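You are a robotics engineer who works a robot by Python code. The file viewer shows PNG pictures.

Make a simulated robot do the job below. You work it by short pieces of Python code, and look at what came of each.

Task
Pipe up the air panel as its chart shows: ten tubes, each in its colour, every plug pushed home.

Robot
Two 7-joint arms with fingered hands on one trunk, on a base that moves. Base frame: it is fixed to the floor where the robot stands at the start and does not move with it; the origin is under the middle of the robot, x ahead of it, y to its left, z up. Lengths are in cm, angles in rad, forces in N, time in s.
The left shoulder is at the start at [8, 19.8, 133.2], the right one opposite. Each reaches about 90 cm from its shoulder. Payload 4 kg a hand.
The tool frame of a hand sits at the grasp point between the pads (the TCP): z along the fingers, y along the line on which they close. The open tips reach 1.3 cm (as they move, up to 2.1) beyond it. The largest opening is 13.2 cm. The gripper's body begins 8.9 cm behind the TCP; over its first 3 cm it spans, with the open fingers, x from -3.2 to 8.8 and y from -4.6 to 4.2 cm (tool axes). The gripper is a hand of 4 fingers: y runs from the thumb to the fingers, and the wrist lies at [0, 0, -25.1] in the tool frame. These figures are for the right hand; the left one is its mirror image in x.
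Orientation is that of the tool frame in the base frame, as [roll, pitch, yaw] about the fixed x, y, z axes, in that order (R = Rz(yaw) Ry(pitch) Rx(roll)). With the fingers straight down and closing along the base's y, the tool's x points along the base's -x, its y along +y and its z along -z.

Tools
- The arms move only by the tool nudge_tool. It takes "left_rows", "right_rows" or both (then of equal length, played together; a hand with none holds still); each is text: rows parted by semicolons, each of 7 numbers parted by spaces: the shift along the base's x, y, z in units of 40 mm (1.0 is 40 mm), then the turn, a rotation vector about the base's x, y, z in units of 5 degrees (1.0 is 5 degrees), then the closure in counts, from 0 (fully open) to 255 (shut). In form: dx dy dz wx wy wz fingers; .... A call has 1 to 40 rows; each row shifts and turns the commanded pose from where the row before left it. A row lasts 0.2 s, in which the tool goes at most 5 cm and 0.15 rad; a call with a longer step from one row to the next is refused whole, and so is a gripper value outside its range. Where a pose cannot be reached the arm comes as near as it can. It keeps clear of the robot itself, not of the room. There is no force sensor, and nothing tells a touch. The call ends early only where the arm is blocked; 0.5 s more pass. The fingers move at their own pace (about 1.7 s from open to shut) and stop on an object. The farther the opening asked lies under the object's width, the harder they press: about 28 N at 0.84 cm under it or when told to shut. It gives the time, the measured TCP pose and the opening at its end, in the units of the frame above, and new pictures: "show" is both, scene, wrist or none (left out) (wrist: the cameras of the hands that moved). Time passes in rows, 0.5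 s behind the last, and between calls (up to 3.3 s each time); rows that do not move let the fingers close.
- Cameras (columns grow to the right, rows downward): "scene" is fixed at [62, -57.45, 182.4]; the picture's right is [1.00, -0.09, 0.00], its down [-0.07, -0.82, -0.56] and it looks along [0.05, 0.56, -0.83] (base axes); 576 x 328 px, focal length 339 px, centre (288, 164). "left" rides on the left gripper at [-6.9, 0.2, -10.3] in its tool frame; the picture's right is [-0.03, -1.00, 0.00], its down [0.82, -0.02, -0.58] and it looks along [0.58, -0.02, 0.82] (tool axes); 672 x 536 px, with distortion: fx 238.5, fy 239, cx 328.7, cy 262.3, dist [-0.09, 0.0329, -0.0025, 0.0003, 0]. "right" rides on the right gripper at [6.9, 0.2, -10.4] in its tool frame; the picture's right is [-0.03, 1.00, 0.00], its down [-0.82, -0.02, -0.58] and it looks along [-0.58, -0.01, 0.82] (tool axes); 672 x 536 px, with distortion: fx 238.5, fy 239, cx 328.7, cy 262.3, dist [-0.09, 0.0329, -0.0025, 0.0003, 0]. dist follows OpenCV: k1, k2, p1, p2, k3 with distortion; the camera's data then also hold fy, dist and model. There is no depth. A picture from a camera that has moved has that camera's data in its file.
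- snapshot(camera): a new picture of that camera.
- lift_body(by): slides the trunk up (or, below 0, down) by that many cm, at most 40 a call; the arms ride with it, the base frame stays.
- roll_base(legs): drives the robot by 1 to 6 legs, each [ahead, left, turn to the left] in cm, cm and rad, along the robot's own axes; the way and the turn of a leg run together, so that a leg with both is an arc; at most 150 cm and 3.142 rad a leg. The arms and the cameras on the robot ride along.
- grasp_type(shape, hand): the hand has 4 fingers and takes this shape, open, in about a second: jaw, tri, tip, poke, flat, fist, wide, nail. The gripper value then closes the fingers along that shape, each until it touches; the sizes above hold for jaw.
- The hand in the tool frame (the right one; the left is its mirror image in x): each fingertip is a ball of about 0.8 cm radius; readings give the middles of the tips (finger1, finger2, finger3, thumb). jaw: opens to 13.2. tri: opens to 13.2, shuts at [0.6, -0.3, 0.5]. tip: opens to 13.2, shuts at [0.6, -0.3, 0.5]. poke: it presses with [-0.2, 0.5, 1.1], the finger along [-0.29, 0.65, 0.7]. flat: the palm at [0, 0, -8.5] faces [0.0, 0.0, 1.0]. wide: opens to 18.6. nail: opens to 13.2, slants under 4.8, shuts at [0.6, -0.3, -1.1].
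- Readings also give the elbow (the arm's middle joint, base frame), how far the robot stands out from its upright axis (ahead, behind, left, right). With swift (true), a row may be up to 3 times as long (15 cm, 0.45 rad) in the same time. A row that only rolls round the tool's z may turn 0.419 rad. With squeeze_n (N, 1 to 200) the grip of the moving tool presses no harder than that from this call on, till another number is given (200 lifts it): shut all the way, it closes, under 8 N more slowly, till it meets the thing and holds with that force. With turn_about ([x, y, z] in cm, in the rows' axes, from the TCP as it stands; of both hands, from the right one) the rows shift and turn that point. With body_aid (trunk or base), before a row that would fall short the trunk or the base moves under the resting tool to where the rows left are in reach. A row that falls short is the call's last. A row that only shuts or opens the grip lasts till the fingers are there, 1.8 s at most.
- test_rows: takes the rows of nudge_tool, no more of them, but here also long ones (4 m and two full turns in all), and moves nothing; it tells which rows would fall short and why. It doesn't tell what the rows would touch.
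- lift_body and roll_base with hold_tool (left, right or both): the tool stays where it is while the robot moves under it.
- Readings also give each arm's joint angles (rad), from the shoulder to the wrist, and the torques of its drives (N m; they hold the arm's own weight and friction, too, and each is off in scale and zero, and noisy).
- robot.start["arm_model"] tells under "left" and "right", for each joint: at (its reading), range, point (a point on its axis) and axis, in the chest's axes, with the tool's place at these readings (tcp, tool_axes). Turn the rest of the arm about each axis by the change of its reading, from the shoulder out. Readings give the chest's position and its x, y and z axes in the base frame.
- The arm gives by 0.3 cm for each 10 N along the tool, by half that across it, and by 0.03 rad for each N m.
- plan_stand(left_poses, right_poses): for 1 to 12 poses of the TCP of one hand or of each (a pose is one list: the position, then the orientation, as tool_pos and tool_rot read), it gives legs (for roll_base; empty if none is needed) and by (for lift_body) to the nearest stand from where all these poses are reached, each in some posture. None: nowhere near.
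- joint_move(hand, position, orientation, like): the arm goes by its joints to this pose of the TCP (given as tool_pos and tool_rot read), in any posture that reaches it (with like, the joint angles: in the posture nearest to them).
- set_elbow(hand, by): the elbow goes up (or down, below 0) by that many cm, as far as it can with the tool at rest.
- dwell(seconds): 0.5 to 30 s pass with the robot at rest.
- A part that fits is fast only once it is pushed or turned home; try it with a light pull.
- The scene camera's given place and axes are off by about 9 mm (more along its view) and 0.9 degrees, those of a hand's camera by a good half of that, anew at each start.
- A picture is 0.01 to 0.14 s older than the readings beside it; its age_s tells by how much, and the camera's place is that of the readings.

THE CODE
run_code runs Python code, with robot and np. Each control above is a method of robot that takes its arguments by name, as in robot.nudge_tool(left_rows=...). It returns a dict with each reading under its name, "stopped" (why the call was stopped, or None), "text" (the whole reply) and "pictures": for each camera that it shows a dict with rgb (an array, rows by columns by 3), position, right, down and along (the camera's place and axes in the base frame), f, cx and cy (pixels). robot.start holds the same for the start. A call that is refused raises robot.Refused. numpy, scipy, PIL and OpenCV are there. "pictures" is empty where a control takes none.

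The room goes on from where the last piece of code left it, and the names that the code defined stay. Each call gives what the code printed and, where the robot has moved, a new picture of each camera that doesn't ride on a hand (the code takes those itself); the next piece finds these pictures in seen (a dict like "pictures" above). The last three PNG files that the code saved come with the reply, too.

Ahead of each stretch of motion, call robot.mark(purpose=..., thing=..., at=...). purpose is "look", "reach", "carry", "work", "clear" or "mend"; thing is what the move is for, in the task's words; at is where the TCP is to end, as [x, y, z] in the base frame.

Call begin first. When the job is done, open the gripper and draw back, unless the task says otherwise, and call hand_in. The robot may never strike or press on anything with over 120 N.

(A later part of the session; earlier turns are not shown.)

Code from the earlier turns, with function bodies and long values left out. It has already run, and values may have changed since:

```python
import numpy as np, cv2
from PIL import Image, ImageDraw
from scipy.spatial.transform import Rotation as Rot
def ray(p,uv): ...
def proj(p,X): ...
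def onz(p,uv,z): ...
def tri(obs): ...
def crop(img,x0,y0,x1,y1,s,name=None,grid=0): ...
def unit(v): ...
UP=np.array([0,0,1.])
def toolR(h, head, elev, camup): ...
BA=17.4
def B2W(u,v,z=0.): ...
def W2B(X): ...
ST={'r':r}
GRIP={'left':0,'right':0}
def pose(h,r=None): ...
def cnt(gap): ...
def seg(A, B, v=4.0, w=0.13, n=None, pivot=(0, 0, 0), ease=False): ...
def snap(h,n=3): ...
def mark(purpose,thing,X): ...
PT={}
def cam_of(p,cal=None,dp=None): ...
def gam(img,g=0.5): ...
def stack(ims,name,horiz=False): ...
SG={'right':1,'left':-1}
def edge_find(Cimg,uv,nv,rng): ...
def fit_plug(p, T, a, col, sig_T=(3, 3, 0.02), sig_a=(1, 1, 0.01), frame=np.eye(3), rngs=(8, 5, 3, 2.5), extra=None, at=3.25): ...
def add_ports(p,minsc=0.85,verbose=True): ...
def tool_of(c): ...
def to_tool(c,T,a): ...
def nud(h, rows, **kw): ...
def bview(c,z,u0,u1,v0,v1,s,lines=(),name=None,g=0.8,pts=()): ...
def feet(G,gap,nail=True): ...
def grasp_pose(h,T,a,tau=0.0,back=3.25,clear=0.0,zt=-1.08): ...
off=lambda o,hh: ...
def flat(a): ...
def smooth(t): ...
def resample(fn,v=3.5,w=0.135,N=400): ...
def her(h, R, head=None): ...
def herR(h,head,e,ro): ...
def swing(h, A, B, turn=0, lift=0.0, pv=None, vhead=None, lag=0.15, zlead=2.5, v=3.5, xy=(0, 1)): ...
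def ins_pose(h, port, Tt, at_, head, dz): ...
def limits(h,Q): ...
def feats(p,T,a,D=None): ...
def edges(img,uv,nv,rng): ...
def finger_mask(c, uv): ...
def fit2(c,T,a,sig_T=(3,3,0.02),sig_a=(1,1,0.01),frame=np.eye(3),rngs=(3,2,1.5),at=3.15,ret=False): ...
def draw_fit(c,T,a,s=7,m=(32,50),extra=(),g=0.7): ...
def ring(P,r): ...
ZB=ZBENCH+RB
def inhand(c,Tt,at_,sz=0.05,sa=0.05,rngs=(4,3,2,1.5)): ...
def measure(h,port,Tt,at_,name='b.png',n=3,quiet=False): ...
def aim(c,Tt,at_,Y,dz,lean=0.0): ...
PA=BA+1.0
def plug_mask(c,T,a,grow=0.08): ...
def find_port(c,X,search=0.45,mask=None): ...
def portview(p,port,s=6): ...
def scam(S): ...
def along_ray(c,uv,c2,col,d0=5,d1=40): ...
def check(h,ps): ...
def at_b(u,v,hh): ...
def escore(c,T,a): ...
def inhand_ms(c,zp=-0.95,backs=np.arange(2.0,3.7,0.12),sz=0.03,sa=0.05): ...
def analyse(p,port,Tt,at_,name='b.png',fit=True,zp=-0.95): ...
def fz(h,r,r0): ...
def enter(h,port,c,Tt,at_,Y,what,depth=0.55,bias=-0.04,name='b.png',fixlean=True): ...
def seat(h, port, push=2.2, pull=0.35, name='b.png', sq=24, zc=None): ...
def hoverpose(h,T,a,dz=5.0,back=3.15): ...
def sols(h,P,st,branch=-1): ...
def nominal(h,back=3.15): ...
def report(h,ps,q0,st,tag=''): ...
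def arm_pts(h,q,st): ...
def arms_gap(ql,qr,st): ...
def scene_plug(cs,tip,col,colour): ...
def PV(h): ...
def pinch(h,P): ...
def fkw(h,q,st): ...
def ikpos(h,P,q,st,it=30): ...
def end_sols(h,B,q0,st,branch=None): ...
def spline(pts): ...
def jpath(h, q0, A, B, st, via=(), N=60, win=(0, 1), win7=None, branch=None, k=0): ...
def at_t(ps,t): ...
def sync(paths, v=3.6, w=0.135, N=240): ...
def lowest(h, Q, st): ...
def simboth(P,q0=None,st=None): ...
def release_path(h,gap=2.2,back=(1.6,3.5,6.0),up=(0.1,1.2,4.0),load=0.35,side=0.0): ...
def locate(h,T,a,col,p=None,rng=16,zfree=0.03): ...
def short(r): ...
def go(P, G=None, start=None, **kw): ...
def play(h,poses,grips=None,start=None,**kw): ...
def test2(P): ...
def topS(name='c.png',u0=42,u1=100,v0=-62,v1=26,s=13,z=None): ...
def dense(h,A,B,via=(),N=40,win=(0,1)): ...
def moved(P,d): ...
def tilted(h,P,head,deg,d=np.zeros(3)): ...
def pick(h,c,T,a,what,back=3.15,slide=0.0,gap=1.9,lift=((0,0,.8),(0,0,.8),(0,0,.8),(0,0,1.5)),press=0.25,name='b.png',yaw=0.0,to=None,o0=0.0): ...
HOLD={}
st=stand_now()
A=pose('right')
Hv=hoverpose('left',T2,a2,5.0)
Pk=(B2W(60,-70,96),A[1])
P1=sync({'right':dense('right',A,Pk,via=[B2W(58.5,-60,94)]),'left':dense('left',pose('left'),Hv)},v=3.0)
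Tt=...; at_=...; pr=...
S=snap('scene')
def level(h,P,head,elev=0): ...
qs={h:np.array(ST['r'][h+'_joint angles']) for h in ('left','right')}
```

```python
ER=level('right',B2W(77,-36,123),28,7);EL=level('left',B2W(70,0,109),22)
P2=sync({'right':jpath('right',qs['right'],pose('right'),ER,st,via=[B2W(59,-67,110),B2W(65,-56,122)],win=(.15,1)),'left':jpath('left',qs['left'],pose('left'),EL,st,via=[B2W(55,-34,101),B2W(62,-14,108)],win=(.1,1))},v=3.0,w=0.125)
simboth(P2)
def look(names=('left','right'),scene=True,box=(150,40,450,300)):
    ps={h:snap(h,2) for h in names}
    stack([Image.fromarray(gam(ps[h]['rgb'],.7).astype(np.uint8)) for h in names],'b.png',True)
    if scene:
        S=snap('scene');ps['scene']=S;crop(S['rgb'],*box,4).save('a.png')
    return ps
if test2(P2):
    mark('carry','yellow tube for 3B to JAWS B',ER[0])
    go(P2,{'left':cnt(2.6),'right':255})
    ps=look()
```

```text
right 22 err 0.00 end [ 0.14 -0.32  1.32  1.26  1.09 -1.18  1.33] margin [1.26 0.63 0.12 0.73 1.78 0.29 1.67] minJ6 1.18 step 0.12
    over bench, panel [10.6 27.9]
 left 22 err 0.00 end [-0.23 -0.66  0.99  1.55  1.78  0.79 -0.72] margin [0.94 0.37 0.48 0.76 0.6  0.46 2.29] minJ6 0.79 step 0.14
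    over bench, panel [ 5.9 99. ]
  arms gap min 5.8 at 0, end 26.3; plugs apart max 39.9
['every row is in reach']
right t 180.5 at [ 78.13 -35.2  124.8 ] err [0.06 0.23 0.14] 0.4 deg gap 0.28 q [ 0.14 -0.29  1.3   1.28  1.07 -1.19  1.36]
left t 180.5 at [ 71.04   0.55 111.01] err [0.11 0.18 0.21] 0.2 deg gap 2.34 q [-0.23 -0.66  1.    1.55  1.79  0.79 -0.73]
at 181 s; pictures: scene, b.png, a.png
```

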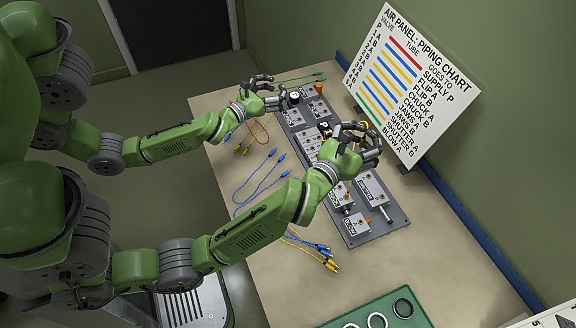

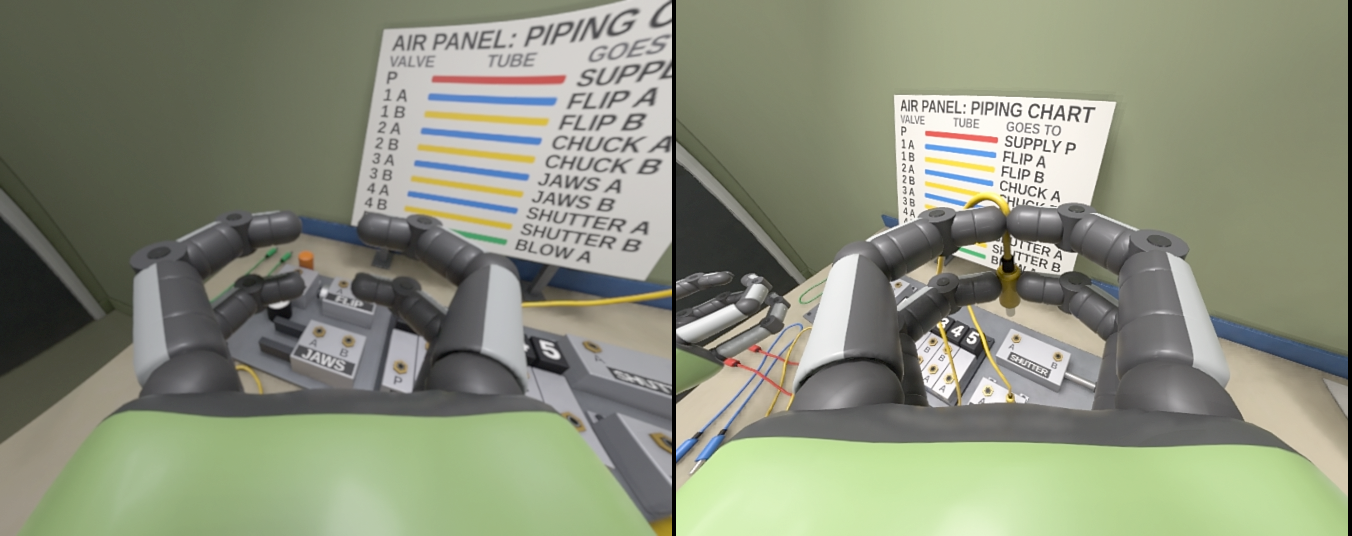

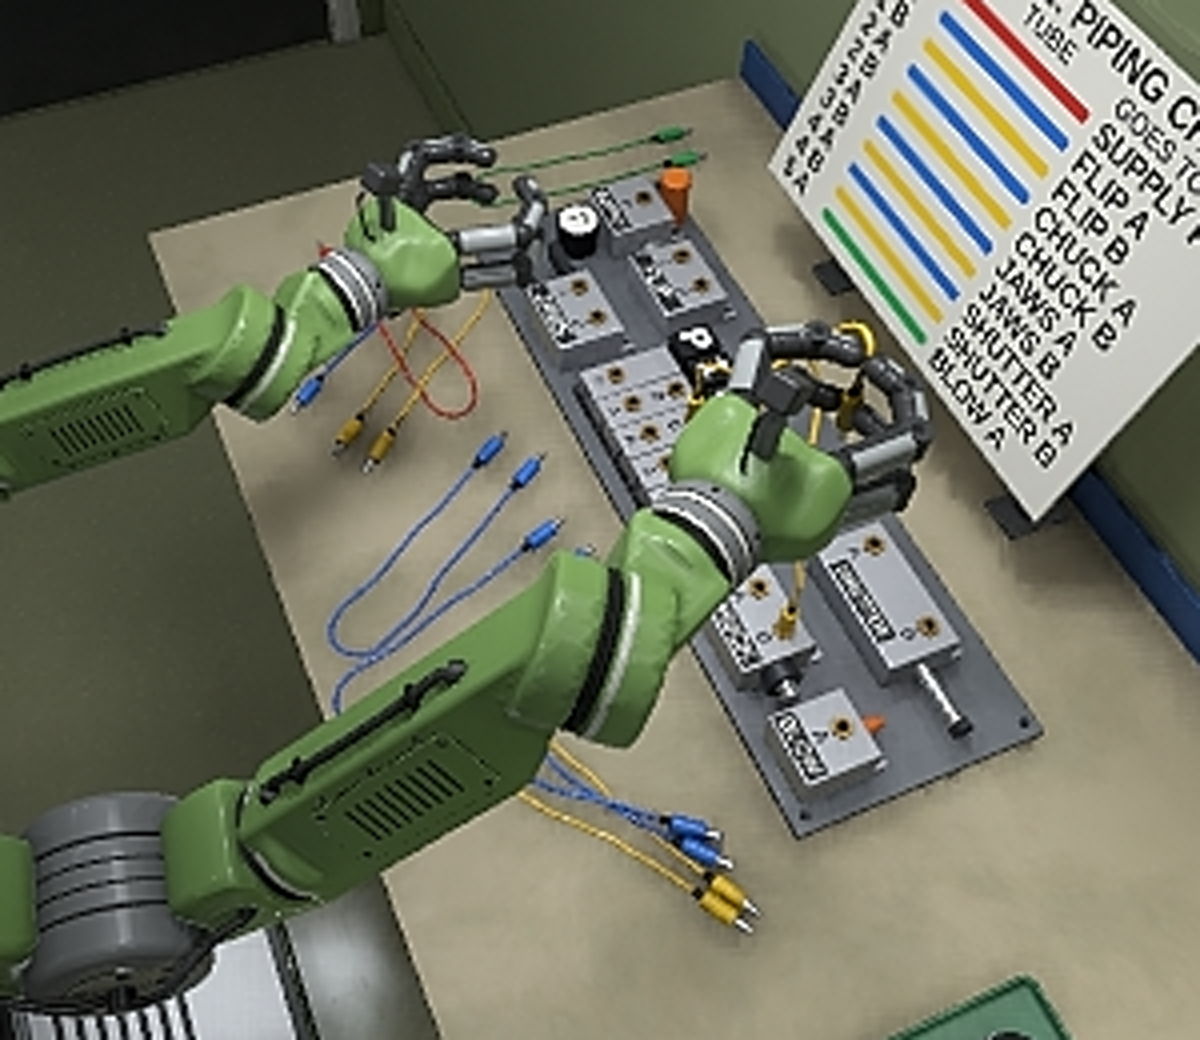

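```python
cl,cr,cs=cam_of(ps['left']),cam_of(ps['right']),scam(ps['scene'])
stack([crop(gam(ps['right']['rgb'],.7),220,170,420,430,3,grid=20),crop(gam(ps['left']['rgb'],.7),480,260,672,536,3,grid=20)],'b.png',True)
crop(ps['scene']['rgb'],290,105,400,225,8,grid=10).save('a.png')
for n in ('CB','CA','B2','A5','A4'):
    print(n,proj(cl,PT[n]+UP*1.5),proj(cr,PT[n]+UP*1.5),proj(cs,PT[n]+UP*1.5))
```

```text
CB [845.07 504.13] [334.79 399.01] [346.3 194.3]
CA [705.81 449.83] [311.28 386.7 ] [339.91 183.82]
B2 [466.46 350.11] [240.79 329.09] [323.43 141.21]
A5 [589.67 419.98] [271.31 374.21] [326.35 168.48]
A4 [544.03 404.58] [254.86 364.66] [321.55 160.35]
at 181 s; pictures: b.png, a.png
```

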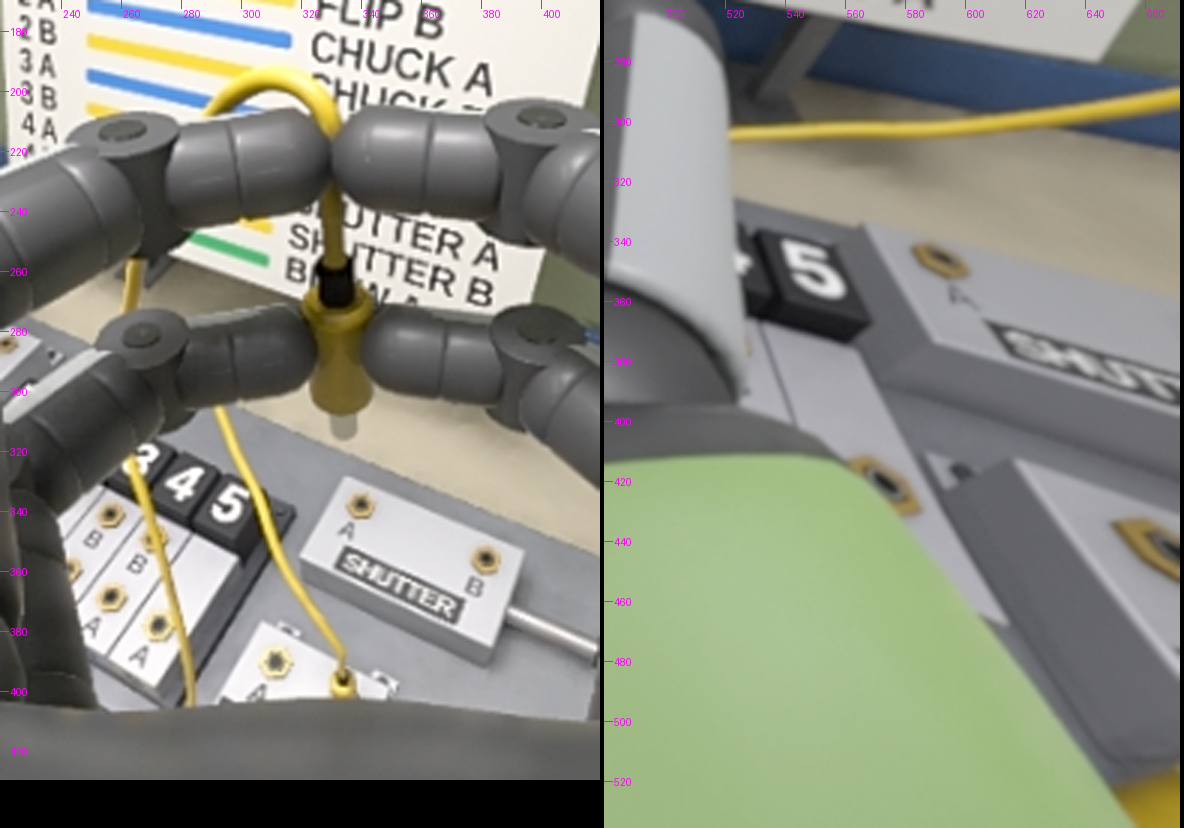

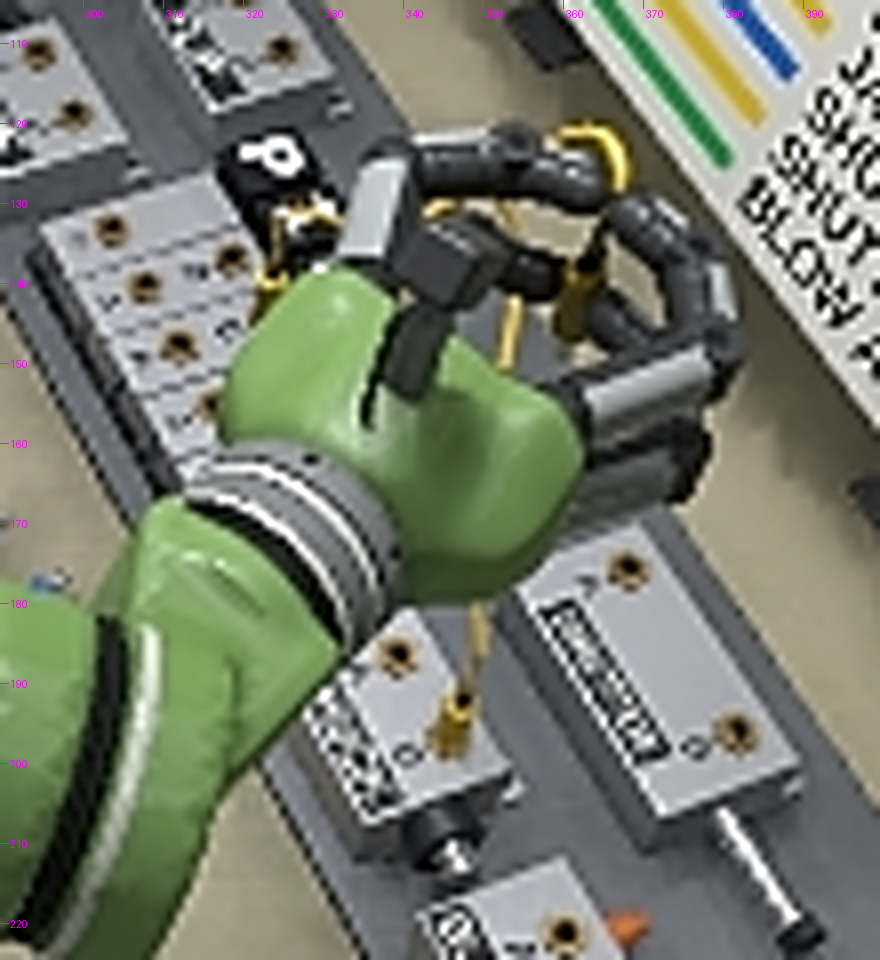

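```python
def rayd(c,uv):
    r=ray(c,uv);return unit(r[1] if isinstance(r,tuple) else r)
print(ray(cl,(660,528)))
o=np.array(cl['position'])
for d in range(28,52,3):
    X=o+rayd(cl,(660,528))*d;print(d,W2B(X),proj(cr,X),proj(cs,X))
print(W2B(onz(cs,(363,121),128)),W2B(pinch('right',pose('right'))))
for z in (128,126,124):print(z,W2B(onz(cr,(305,195),z)))
for z in (122,118,114):print(z,W2B(onz(cr,(263,265),z)))
for z in (112,108,104):print(z,W2B(onz(cr,(263,322),z)))
for z in (100,96,92):print(z,W2B(onz(cr,(283,402),z)))
```

```text
[ 0.51 -0.47 -0.72]
28 [ 70.34 -20.36  97.95] [215.39 402.27] [301.28 162.4 ]
31 [ 71.39 -22.18  95.8 ] [235.33 406.95] [306.3  169.83]
34 [ 72.43 -23.99  93.65] [253.73 411.16] [311.22 177.11]
37 [ 73.48 -25.81  91.51] [270.73 414.93] [316.04 184.25]
40 [ 74.52 -27.63  89.36] [286.47 418.32] [320.77 191.24]
43 [ 75.57 -29.44  87.21] [301.06 421.36] [325.4 198.1]
46 [ 76.61 -31.26  85.07] [314.6  424.11] [329.95 204.83]
49 [ 77.66 -33.07  82.92] [327.18 426.6 ] [334.4  211.43]
[ 77.34 -33.8  128.  ] [ 77.05 -35.76 123.14]
128 [ 76.87 -34.57 128.  ]
126 [ 80.14 -32.23 126.  ]
124 [ 83.42 -29.88 124.  ]
122 [ 77.28 -30.31 122.  ]
118 [ 80.22 -26.68 118.  ]
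114 [ 83.17 -23.05 114.  ]
112 [ 77.95 -26.8  112.  ]
108 [ 79.59 -24.26 108.  ]
104 [ 81.23 -21.72 104.  ]
100 [ 74.62 -29.16 100.  ]
96 [ 75.24 -27.85  96.  ]
92 [ 75.87 -26.54  92.  ]
at 181 s; pictures: none, as the robot has not moved
```

```python
qs={h:np.array(ST['r'][h+'_joint angles']) for h in ('left','right')}
ER=level('right',B2W(76,-28,139),28,7);EL=level('left',B2W(69,-19.5,108),8)
P2=sync({'right':dense('right',pose('right'),ER,via=[B2W(76.5,-35,132)]),'left':dense('left',pose('left'),EL)},v=2.2)
P2['right']+= [P2['right'][-1]]*2;P2['left']+=[P2['left'][-1]]*2
simboth(P2)
if test2(P2):
    mark('reach','dangling second plug of the yellow tube',EL[0])
    go(P2)
    ps=look()
```

```text
right 12 err 0.00 end [-0.07  0.01  1.53  1.07  0.85 -1.43  1.76] margin [1.72 0.89 0.12 1.03 1.79 1.43 1.24] minJ6 1.23 step 0.05
    over bench, panel [24.9 30.1]
 left 12 err 0.00 end [-0.68 -0.48  0.93  1.42  1.57  1.   -0.66] margin [1.19 0.51 0.67 1.02 1.1  1.86 2.28] minJ6 0.81 step 0.05
    over bench, panel [15.2 99. ]
  arms gap min 10.7 at 9, end 10.7; plugs apart max 38.2
['every row is in reach']
right t 184.1 at [ 76.98 -27.37 140.86] err [-0.09  0.06  0.2 ] 0.4 deg gap 0.28 q [-0.08  0.01  1.55  1.06  0.84 -1.43  1.77]
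left t 184.1 at [ 70.06 -19.22 109.65] err [ 0.07  0.14 -0.15] 0.3 deg gap 2.34 q [-0.68 -0.49  0.94  1.42  1.57  1.   -0.66]
at 186 s; pictures: scene, b.png, a.png
```

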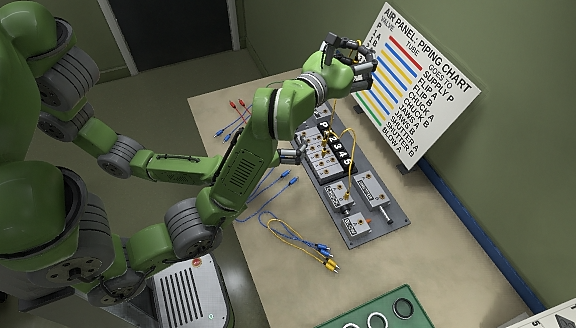

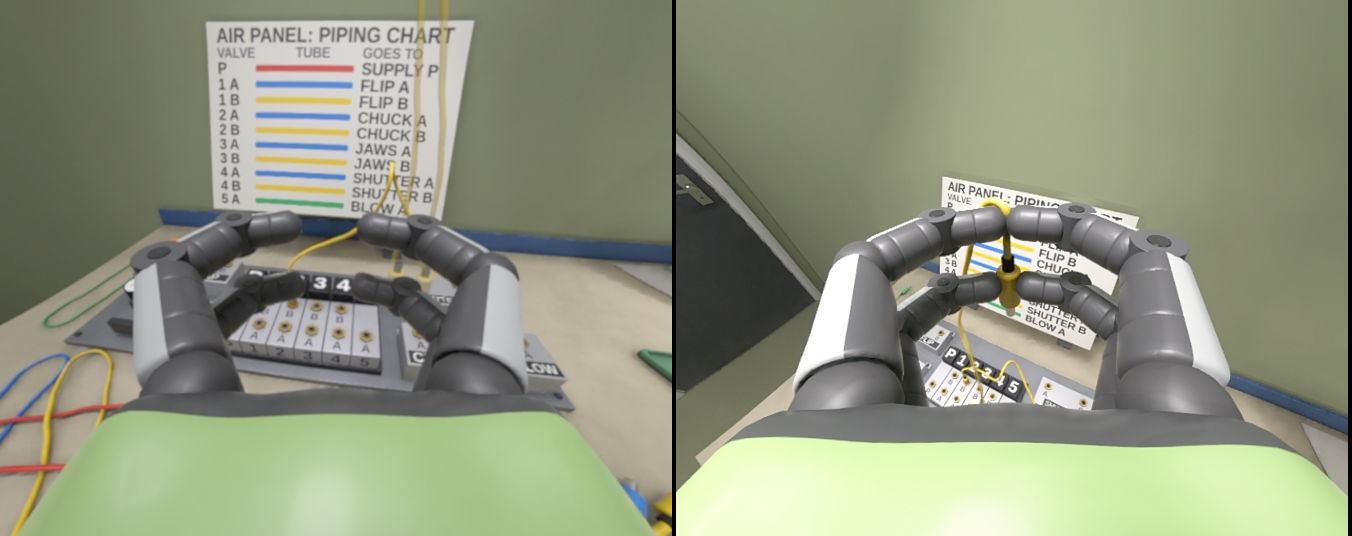

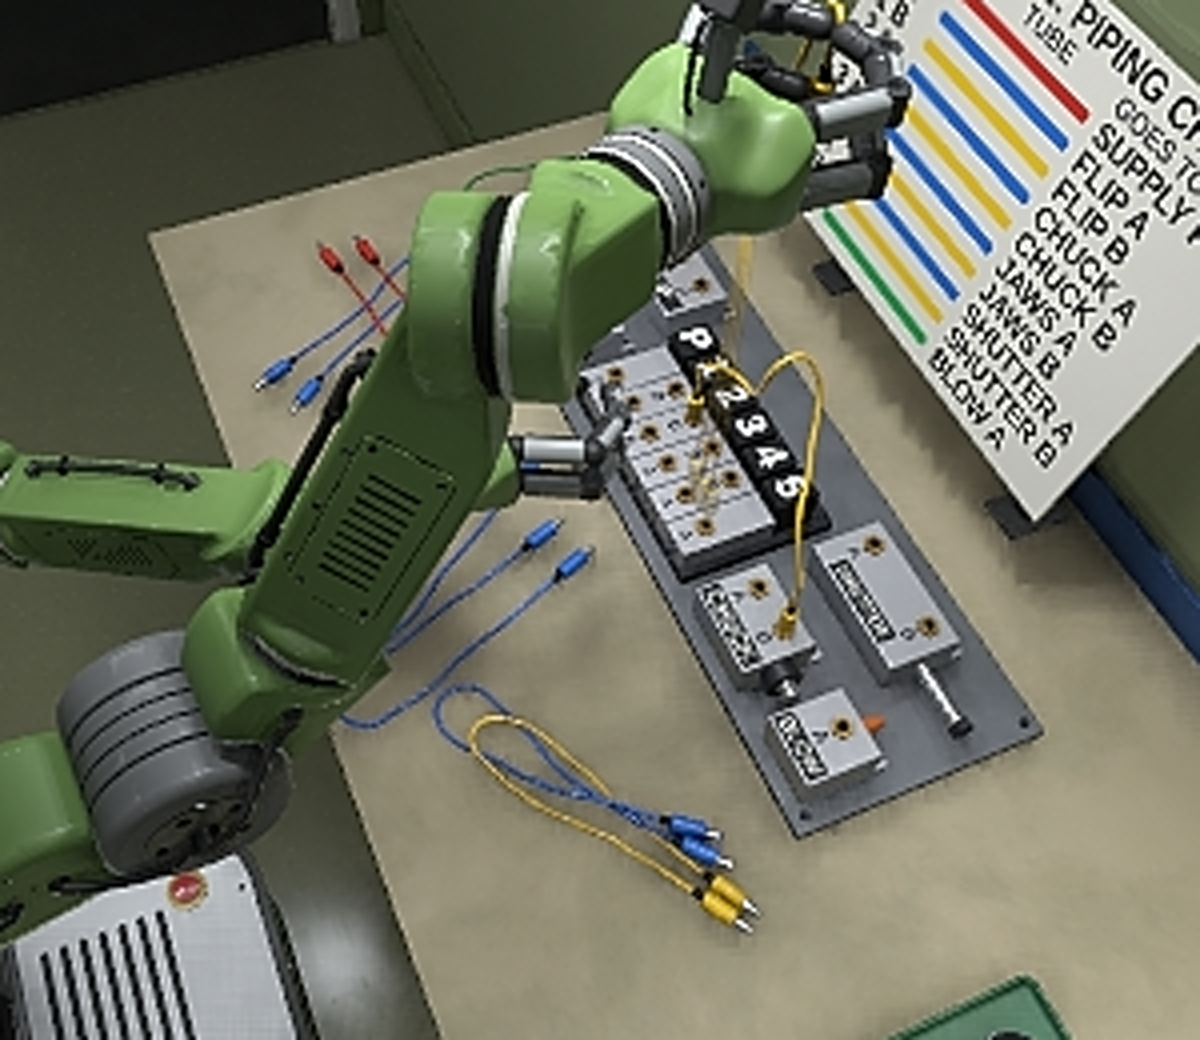

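```python
fr=[]
for i in range(10):
    q=robot.snapshot(camera='left');fr.append(q);print(q.get('t'),q['pictures']['left']['age_s'],end='; ')
stack([crop(gam(q['pictures']['left']['rgb'],.7),340,150,470,330,1) for q in fr],'b.png',True)
```

```text
None 0.045; None 0.042; None 0.029; None 0.027; None 0.037; None 0.034; None 0.035; None 0.032; None 0.029; None 0.016;
at 190 s; pictures: b.png
```

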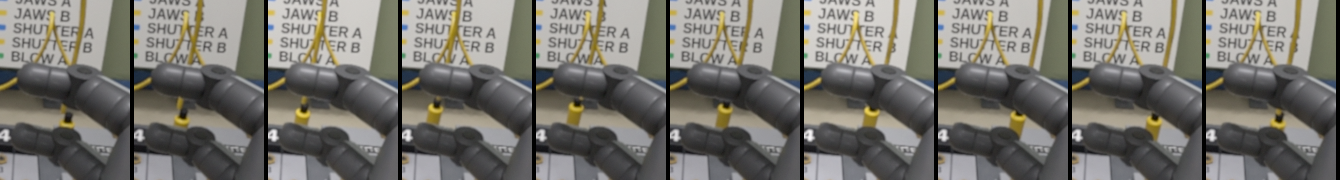

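```python
def watch(h,box,n=10,s=1):
    fr=[robot.snapshot(camera=h)['pictures'][h] for i in range(n)]
    stack([crop(gam(q['rgb'],.7),*box,s) for q in fr],'b.png',True);return fr
r=robot.dwell(seconds=8);ST['r']=r
fr=watch('left',(370,200,436,320),10,2)
```

```text
at 203 s; pictures: scene, b.png
```

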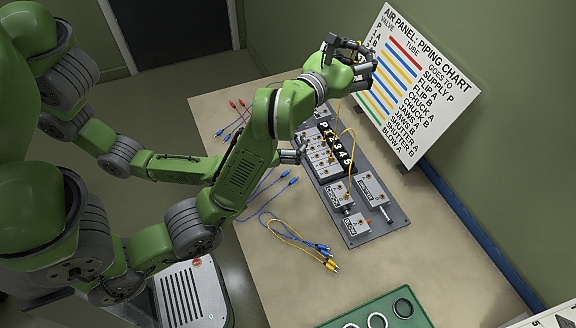

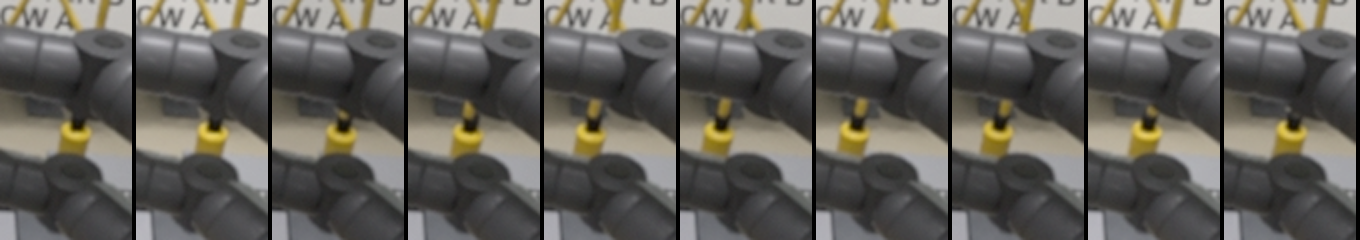

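```python
r=robot.dwell(seconds=25);ST['r']=r
fr=watch('left',(370,200,436,320),10,2)
S=snap('scene');crop(S['rgb'],305,130,350,180,14,grid=5).save('a.png')
```

```text
at 229 s; pictures: scene, b.png, a.png
```

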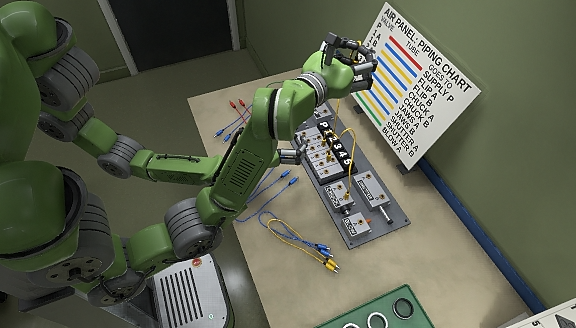

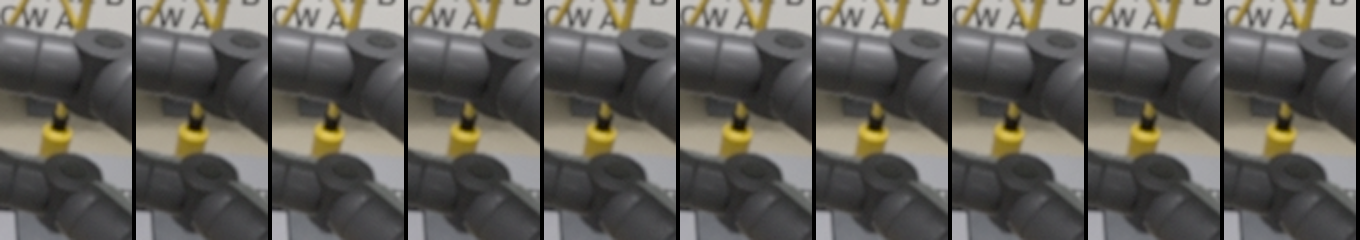

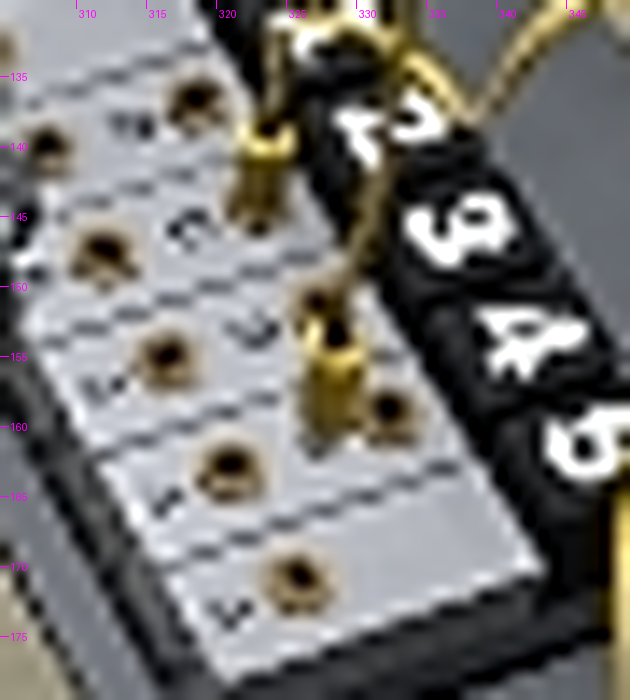

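```python
pl=snap('left',3);cl=cam_of(pl);cs=scam(S)
t=tri([(cl,(398.5,265.7)),(cs,(328.4,154.4))]);print(t)
Xb=t[0] if isinstance(t,tuple) else t
print(W2B(Xb),proj(cl,Xb),proj(cs,Xb),np.linalg.norm(Xb-cl['position']))
T=Xb-UP*3.8;a=-UP
def airpose(h,T,a,head,back=3.15,zp=-1.05):
    # level hand whose lower pinch sits on a hanging plug (tip T, axis a towards the tip)
    R=toolR(h,BA+head,0,True);d=R@np.array([-SG[h],0,0.]);w=np.cross(d,a)
    if np.linalg.norm(w)>1e-6: R=Rot.from_rotvec(unit(w)*np.arcsin(np.linalg.norm(w))).as_matrix()@R
    return T-R@np.array([-SG[h]*(1.8+back),0,zp]),R
G=airpose('left',T,a,8);print(W2B(G[0]))
draw_fit(cl,T,a,s=6).save('b.png')
```

```text
(array([ 80.48,  -0.69, 104.76]), [array([0.7, 1.2]), array([ 0.1, -0.4])])
[ 76.59 -24.73 104.76] [399.25 266.9 ] [328.53 153.99] 21.698839274709243
[ 77.63 -24.58 105.91]
at 229 s; pictures: b.png
```

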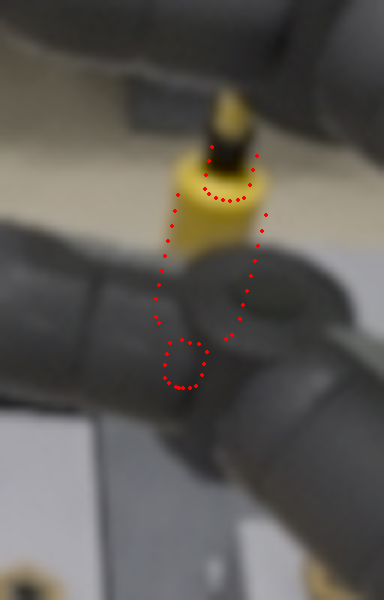

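```python
f_=G[1][:,2]
ps_=seg(pose('left'),moved(G,-f_*2.2),v=2.0)
if test2({'left':ps_}):
    mark('reach','dangling second plug of the yellow tube',G[0])
    play('left',ps_)
    p2=snap('left',3);c2=cam_of(p2)
    T2,a2,e,b=fit_plug(c2,T,a,'y',sig_T=(.5,.5,.5),sig_a=(.1,.1,.1),rngs=(8,5,3))
    T2,a2,rr=fit2(c2,T2,a2,sig_T=(.5,.5,.5),sig_a=(.1,.1,.1));print(W2B(T2),W2B(a2),rr,to_tool(c2,T2,a2),W2B(T))
    S2=snap('scene')
    stack([draw_fit(c2,T2,a2,s=6),draw_fit(c2,T,a,s=6),draw_fit(cl,T2,a2,s=6)],'b.png',True)
    crop(S2['rgb'],305,130,350,180,14,grid=5).save('a.png')
```

```text
['every row is in reach']
left t 230.5 at [ 75.41 -24.96 106.02] err [-0.05 -0.07  0.11] 0.5 deg gap 2.34 q [-0.71 -0.16  0.77  1.13  1.44  1.   -0.49]
[ 77.14 -24.75 100.73] [-0.04 -0.03 -1.  ] [-0.08  0.08 -0.18  0.02 -0.12  0.05] (array([ 5.45, -0.07,  1.84]), array([ 1.  , -0.02, -0.05])) [ 76.59 -24.73 100.96]
at 231 s; pictures: scene, b.png, a.png
```

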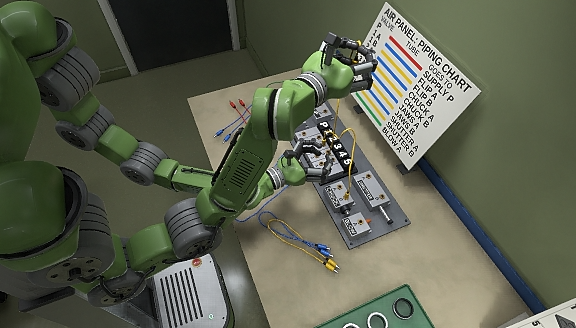

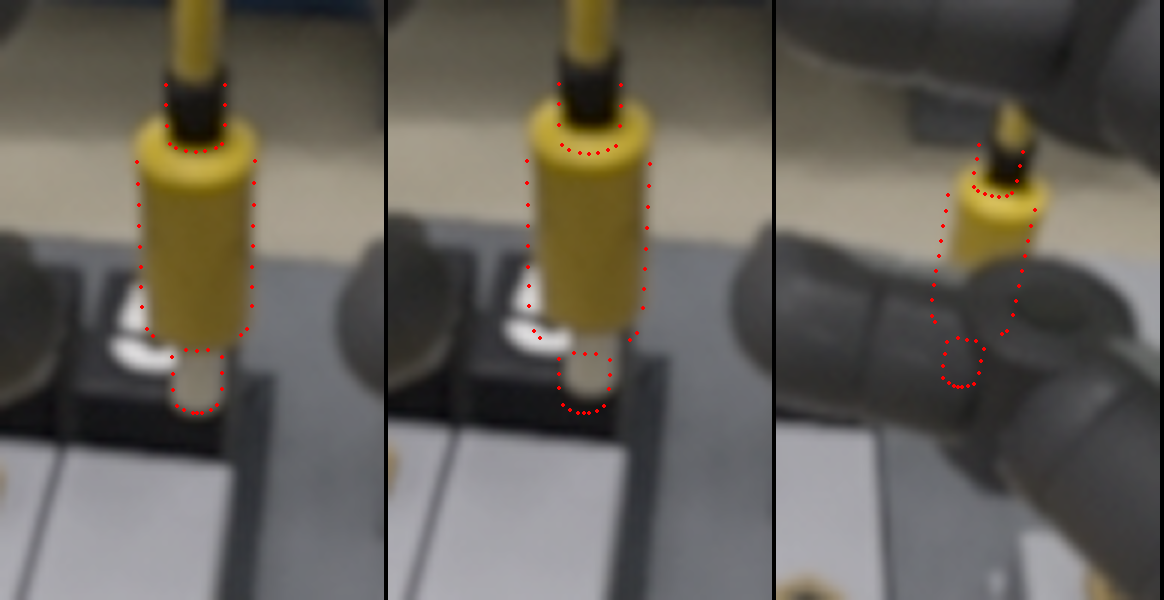

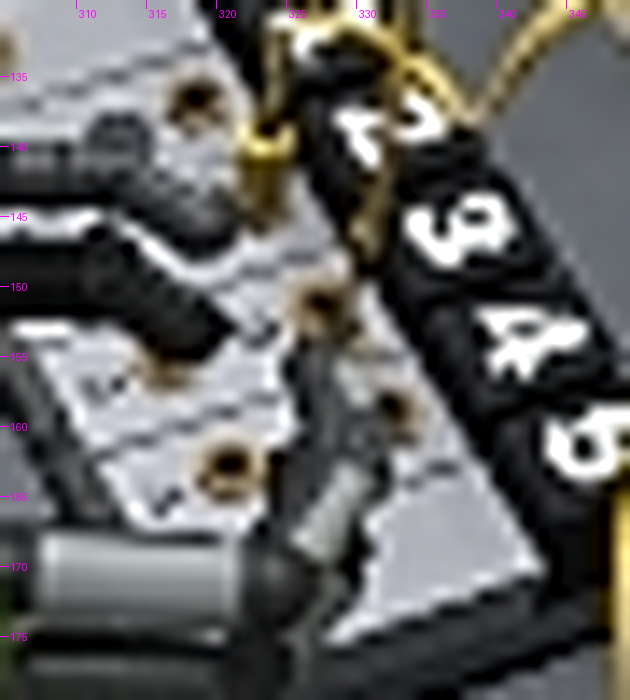

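```python
def ov(c,img,box,s,L,col=(255,0,0)):
    im=crop(img,*box,s);d=ImageDraw.Draw(im)
    for pts in L:
        u=[proj(c,X) for X in pts];d.line([((q[0]-box[0]+.5)*s,(q[1]-box[1]+.5)*s) for q in u],fill=col)
    return im
def circ(c,X,r):
    n=unit(X-np.array(c['position']));e1=unit(np.cross(n,UP));e2=np.cross(n,e1);return [X+r*(e1*np.cos(t)+e2*np.sin(t)) for t in np.linspace(0,6.283,20)]
def plugl(c,T,a):
    n=unit(T-np.array(c['position']));e=unit(np.cross(n,a));return [[T-a*1.2+e*.65,T-a*3.8+e*.65,T-a*3.8-e*.65,T-a*1.2-e*.65,T-a*1.2+e*.65],[T,T-a*4.6,T-a*12]]
X,R=tool_of(c2);tips=[X+R@np.array(t) for t in ST['r']['left_fingertips']]
dr=unit(T2-a2*2.5-np.array(c2['position']));box=(312,135,342,170)
ims=[ov(cs,S['rgb'],box,11,plugl(cs,T2-dr*k,a2)+plugl(cs,PT['B2']-UP*1.2,-UP)) for k in (0,.5,1.0)]
ims.append(ov(cs,S2['rgb'],box,11,[circ(cs,t,.8) for t in tips]))
stack(ims,'b.png',True)
```

```text
at 231 s; pictures: b.png
```

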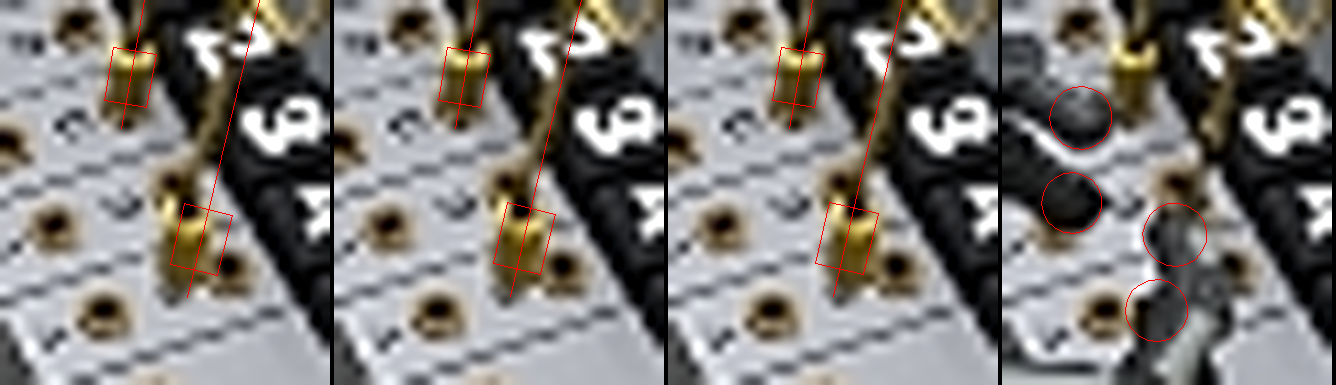

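```python
T3=T2-dr*0.65;a3=unit(a2-UP)
G=airpose('left',T3,a3,8,back=3.15,zp=-1.1);A_=tool_of(c2)
ps_=seg(A_,G,v=1.0);n=len(ps_);ps_+=[G]*4
play('left',ps_,[GRIP['left']]*(n+1)+[255]*3,start=A_,squeeze_n=5)
print(ST['r']['left_fingertips'])
p=snap('left',3);c=cam_of(p);Tt,at_,rr=inhand_ms(c,zp=-1.05);print(Tt,at_,rr);X,R=tool_of(c)
stack([draw_fit(c,X+R@Tt,R@at_,s=5,m=(60,66)),crop(gam(p['rgb'],.7),270,190,405,345,4)],'b.png',True)
```

```text
left t 233.3 at [ 77.74 -24.55 105.73] err [-0.08  0.04 -0.31] 0.3 deg gap 0.17 q [-0.66 -0.11  0.77  1.08  1.51  0.95 -0.49]
[[-1.8, 0.64, -1.02], [1.76, 1.22, -1.07], [1.79, -1.17, -1.11], [-1.86, -0.93, -1.02]]
[ 4.73  0.04 -1.13] [ 1.    0.02 -0.03] [-0.3  -0.12 -0.04  0.1  -0.53  0.07]
at 233 s; pictures: scene, b.png
```

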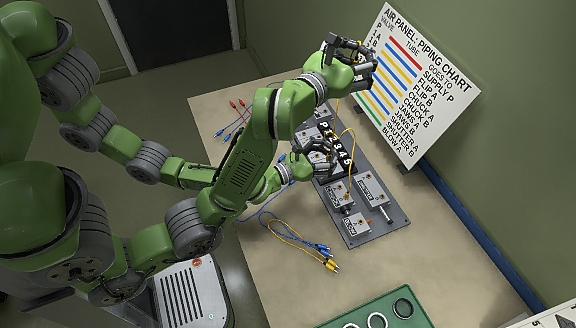

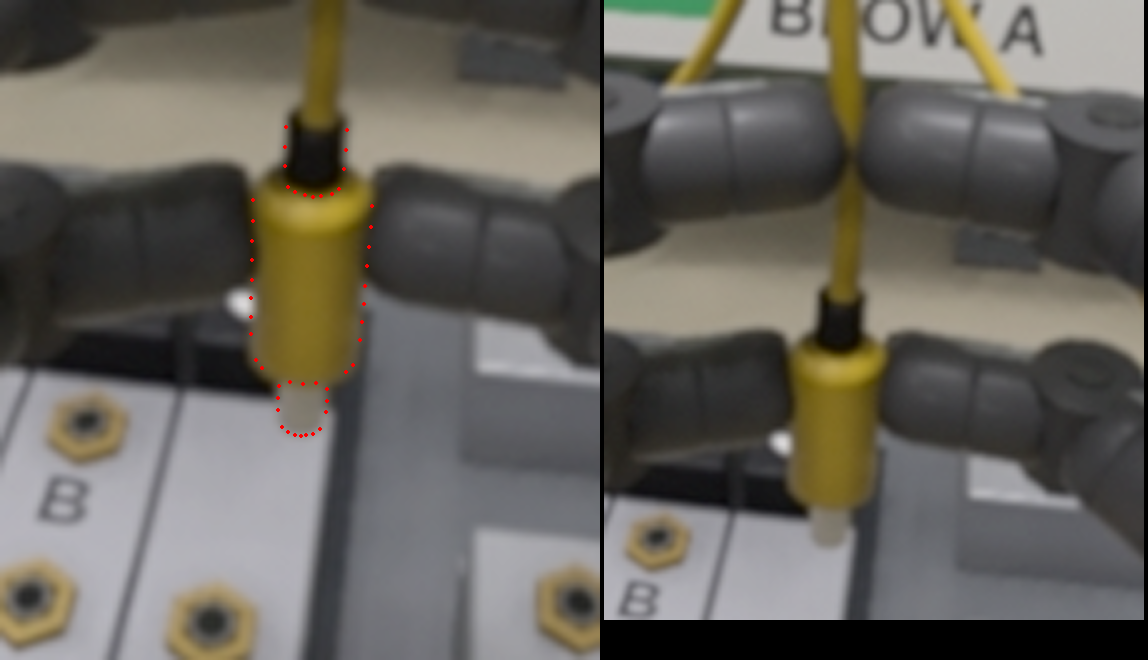

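```python
HOLD['left']=(Tt,at_)
pr=snap('right',2);c=cam_of(pr);Tr,ar,rr=inhand_ms(c);print('right',Tr,ar,rr);X,R=tool_of(c);draw_fit(c,X+R@Tr,R@ar,s=5,m=(60,66)).save('b.png')
pts=[tri([(cl,u1),(cs,u2)]) for u1,u2 in [((293,257),(324.5,131)),((357,232),(338.3,138.3)),((391,165),(351,128.6))]]
for t in pts: print(W2B(t[0]),t[1])
HOLD['right']=(Tr,ar)
ER=ins_pose('right','B3',*HOLD['right'],PA+36,1.0);EL=ins_pose('left','JB',*HOLD['left'],PA+18,1.0)
P2=sync({'right':dense('right',pose('right'),ER,via=[B2W(77,-24,120),PT['B3']+B2W(-2.5,-2,12),PT['B3']+B2W(-.3,-.2,6.5)]),'left':dense('left',pose('left'),EL,via=[B2W(76.5,-15,105),B2W(77,-5,103),PT['JB']+B2W(-.2,-.5,6.5)])},v=3)
simboth(P2);test2(P2)
for i in range(len(P2['left'])): print(W2B(pinch('left',P2['left'][i])),W2B(pinch('right',P2['right'][i])))
```

```text
right [-4.45  0.03 -0.62] [-0.99  0.02  0.12] [ 0.17  0.11  0.05  0.01  0.17 -0.04]
[ 80.89 -13.97 101.63] [array([1.3, 1.3]), array([-0. , -0.7])]
[ 81.72 -20.78 105.16] [array([0.2, 0.2]), array([ 0. , -0.1])]
[ 83.24 -23.42 111.79] [array([0.2, 0.3]), array([-0. , -0.1])]
 right 16 err 0.01 end [-0.25  0.11  0.47  1.02  1.32 -0.49  0.5 ] margin [1.62 0.86 0.14 0.98 1.54 1.49 1.28] minJ6 0.49 step 0.17
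    over bench, panel [6.6 1.6]
 left 16 err 0.00 end [-0.14 -0.17  0.52  1.22  1.38  0.54 -0.07] margin [1.23 0.79 0.81 1.07 1.21 1.93 2.47] minJ6 0.53 step 0.11
    over bench, panel [5.  0.5]
  arms gap min 5.3 at 10, end 6.0; plugs apart max 32.4
['every row is in reach']
[ 76.62 -22.92 104.35] [ 75.99 -27.58 136.42]
[ 76.55 -21.12 104.64] [ 76.08 -27.14 133.65]
[ 76.5  -19.33 104.83] [ 76.22 -26.61 130.89]
[ 76.48 -17.53 104.95] [ 76.38 -26.03 128.14]
[ 76.49 -15.73 105.  ] [ 76.57 -25.4  125.4 ]
[ 76.5  -13.92 104.97] [ 76.78 -24.71 122.68]
[ 76.47 -12.05 104.78] [ 77.   -23.99 119.97]
[ 76.44 -10.18 104.46] [ 77.28 -23.17 117.3 ]
[ 76.47  -8.37 104.04] [ 77.64 -22.23 114.67]
[ 76.63  -6.65 103.55] [ 78.07 -21.21 112.08]
[ 76.99  -5.05 103.01] [ 78.54 -20.16 109.52]
[ 77.51  -3.4  102.32] [ 79.06 -19.12 106.96]
[ 78.06  -1.71 101.34] [ 79.64 -18.12 104.4 ]
[ 78.5   -0.42 100.19] [ 80.73 -17.15 101.99]
[78.75  0.27 98.77] [ 81.66 -16.55  99.43]
[78.9   0.58 96.9 ] [ 81.95 -16.39  96.63]
at 233 s; pictures: scene, b.png
```

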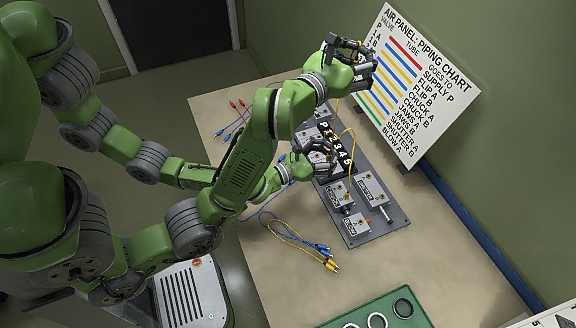

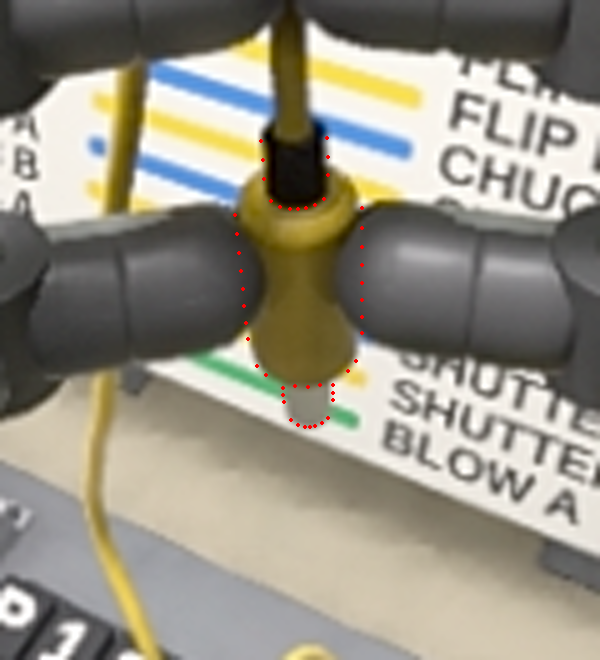

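```python
ER=ins_pose('right','B3',*HOLD['right'],PA+36,1.1)
P2=sync({'right':dense('right',pose('right'),ER,via=[B2W(75,-23.5,118),B2W(75.3,-21.5,104),B2W(77.2,-19.8,99),B2W(79.6,-18.1,97.3)],win=(0,.7)),'left':dense('left',pose('left'),EL,via=[B2W(75.5,-15,105),B2W(76.5,-5,103),PT['JB']+B2W(-.2,-.5,6.5)])},v=2.8)
for h in P2: P2[h].insert(-1,(0.35*P2[h][-2][0]+0.65*P2[h][-1][0],P2[h][-1][1]))
simboth(P2)
if test2(P2):
    mark('carry','yellow tube to 3B and JAWS B',ER[0])
    go(P2)
    ps=look()
```

```text
right 19 err 0.00 end [-0.25  0.09  0.51  0.98  1.34 -0.49  0.49] margin [1.62 0.77 0.13 0.95 1.53 1.48 1.27] minJ6 0.49 step 0.11
    over bench, panel [6.7 1.7]
 left 19 err 0.01 end [-0.14 -0.17  0.52  1.22  1.38  0.54 -0.07] margin [1.23 0.77 0.8  1.08 1.21 1.93 2.47] minJ6 0.53 step 0.08
    over bench, panel [5.  0.5]
  arms gap min 6.0 at 8, end 6.0; plugs apart max 32.6
['every row is in reach']
right t 238.2 at [ 83.05 -15.71  98.19] err [ 0.11 -0.01 -0.21] 0.5 deg gap 0.27 q [-0.24  0.1   0.52  0.97  1.35 -0.5   0.47]
left t 238.2 at [79.86  1.   98.61] err [ 0.07  0.08 -0.11] 0.4 deg gap 0.17 q [-0.13 -0.18  0.54  1.22  1.38  0.53 -0.07]
at 238 s; pictures: scene, b.png, a.png
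```

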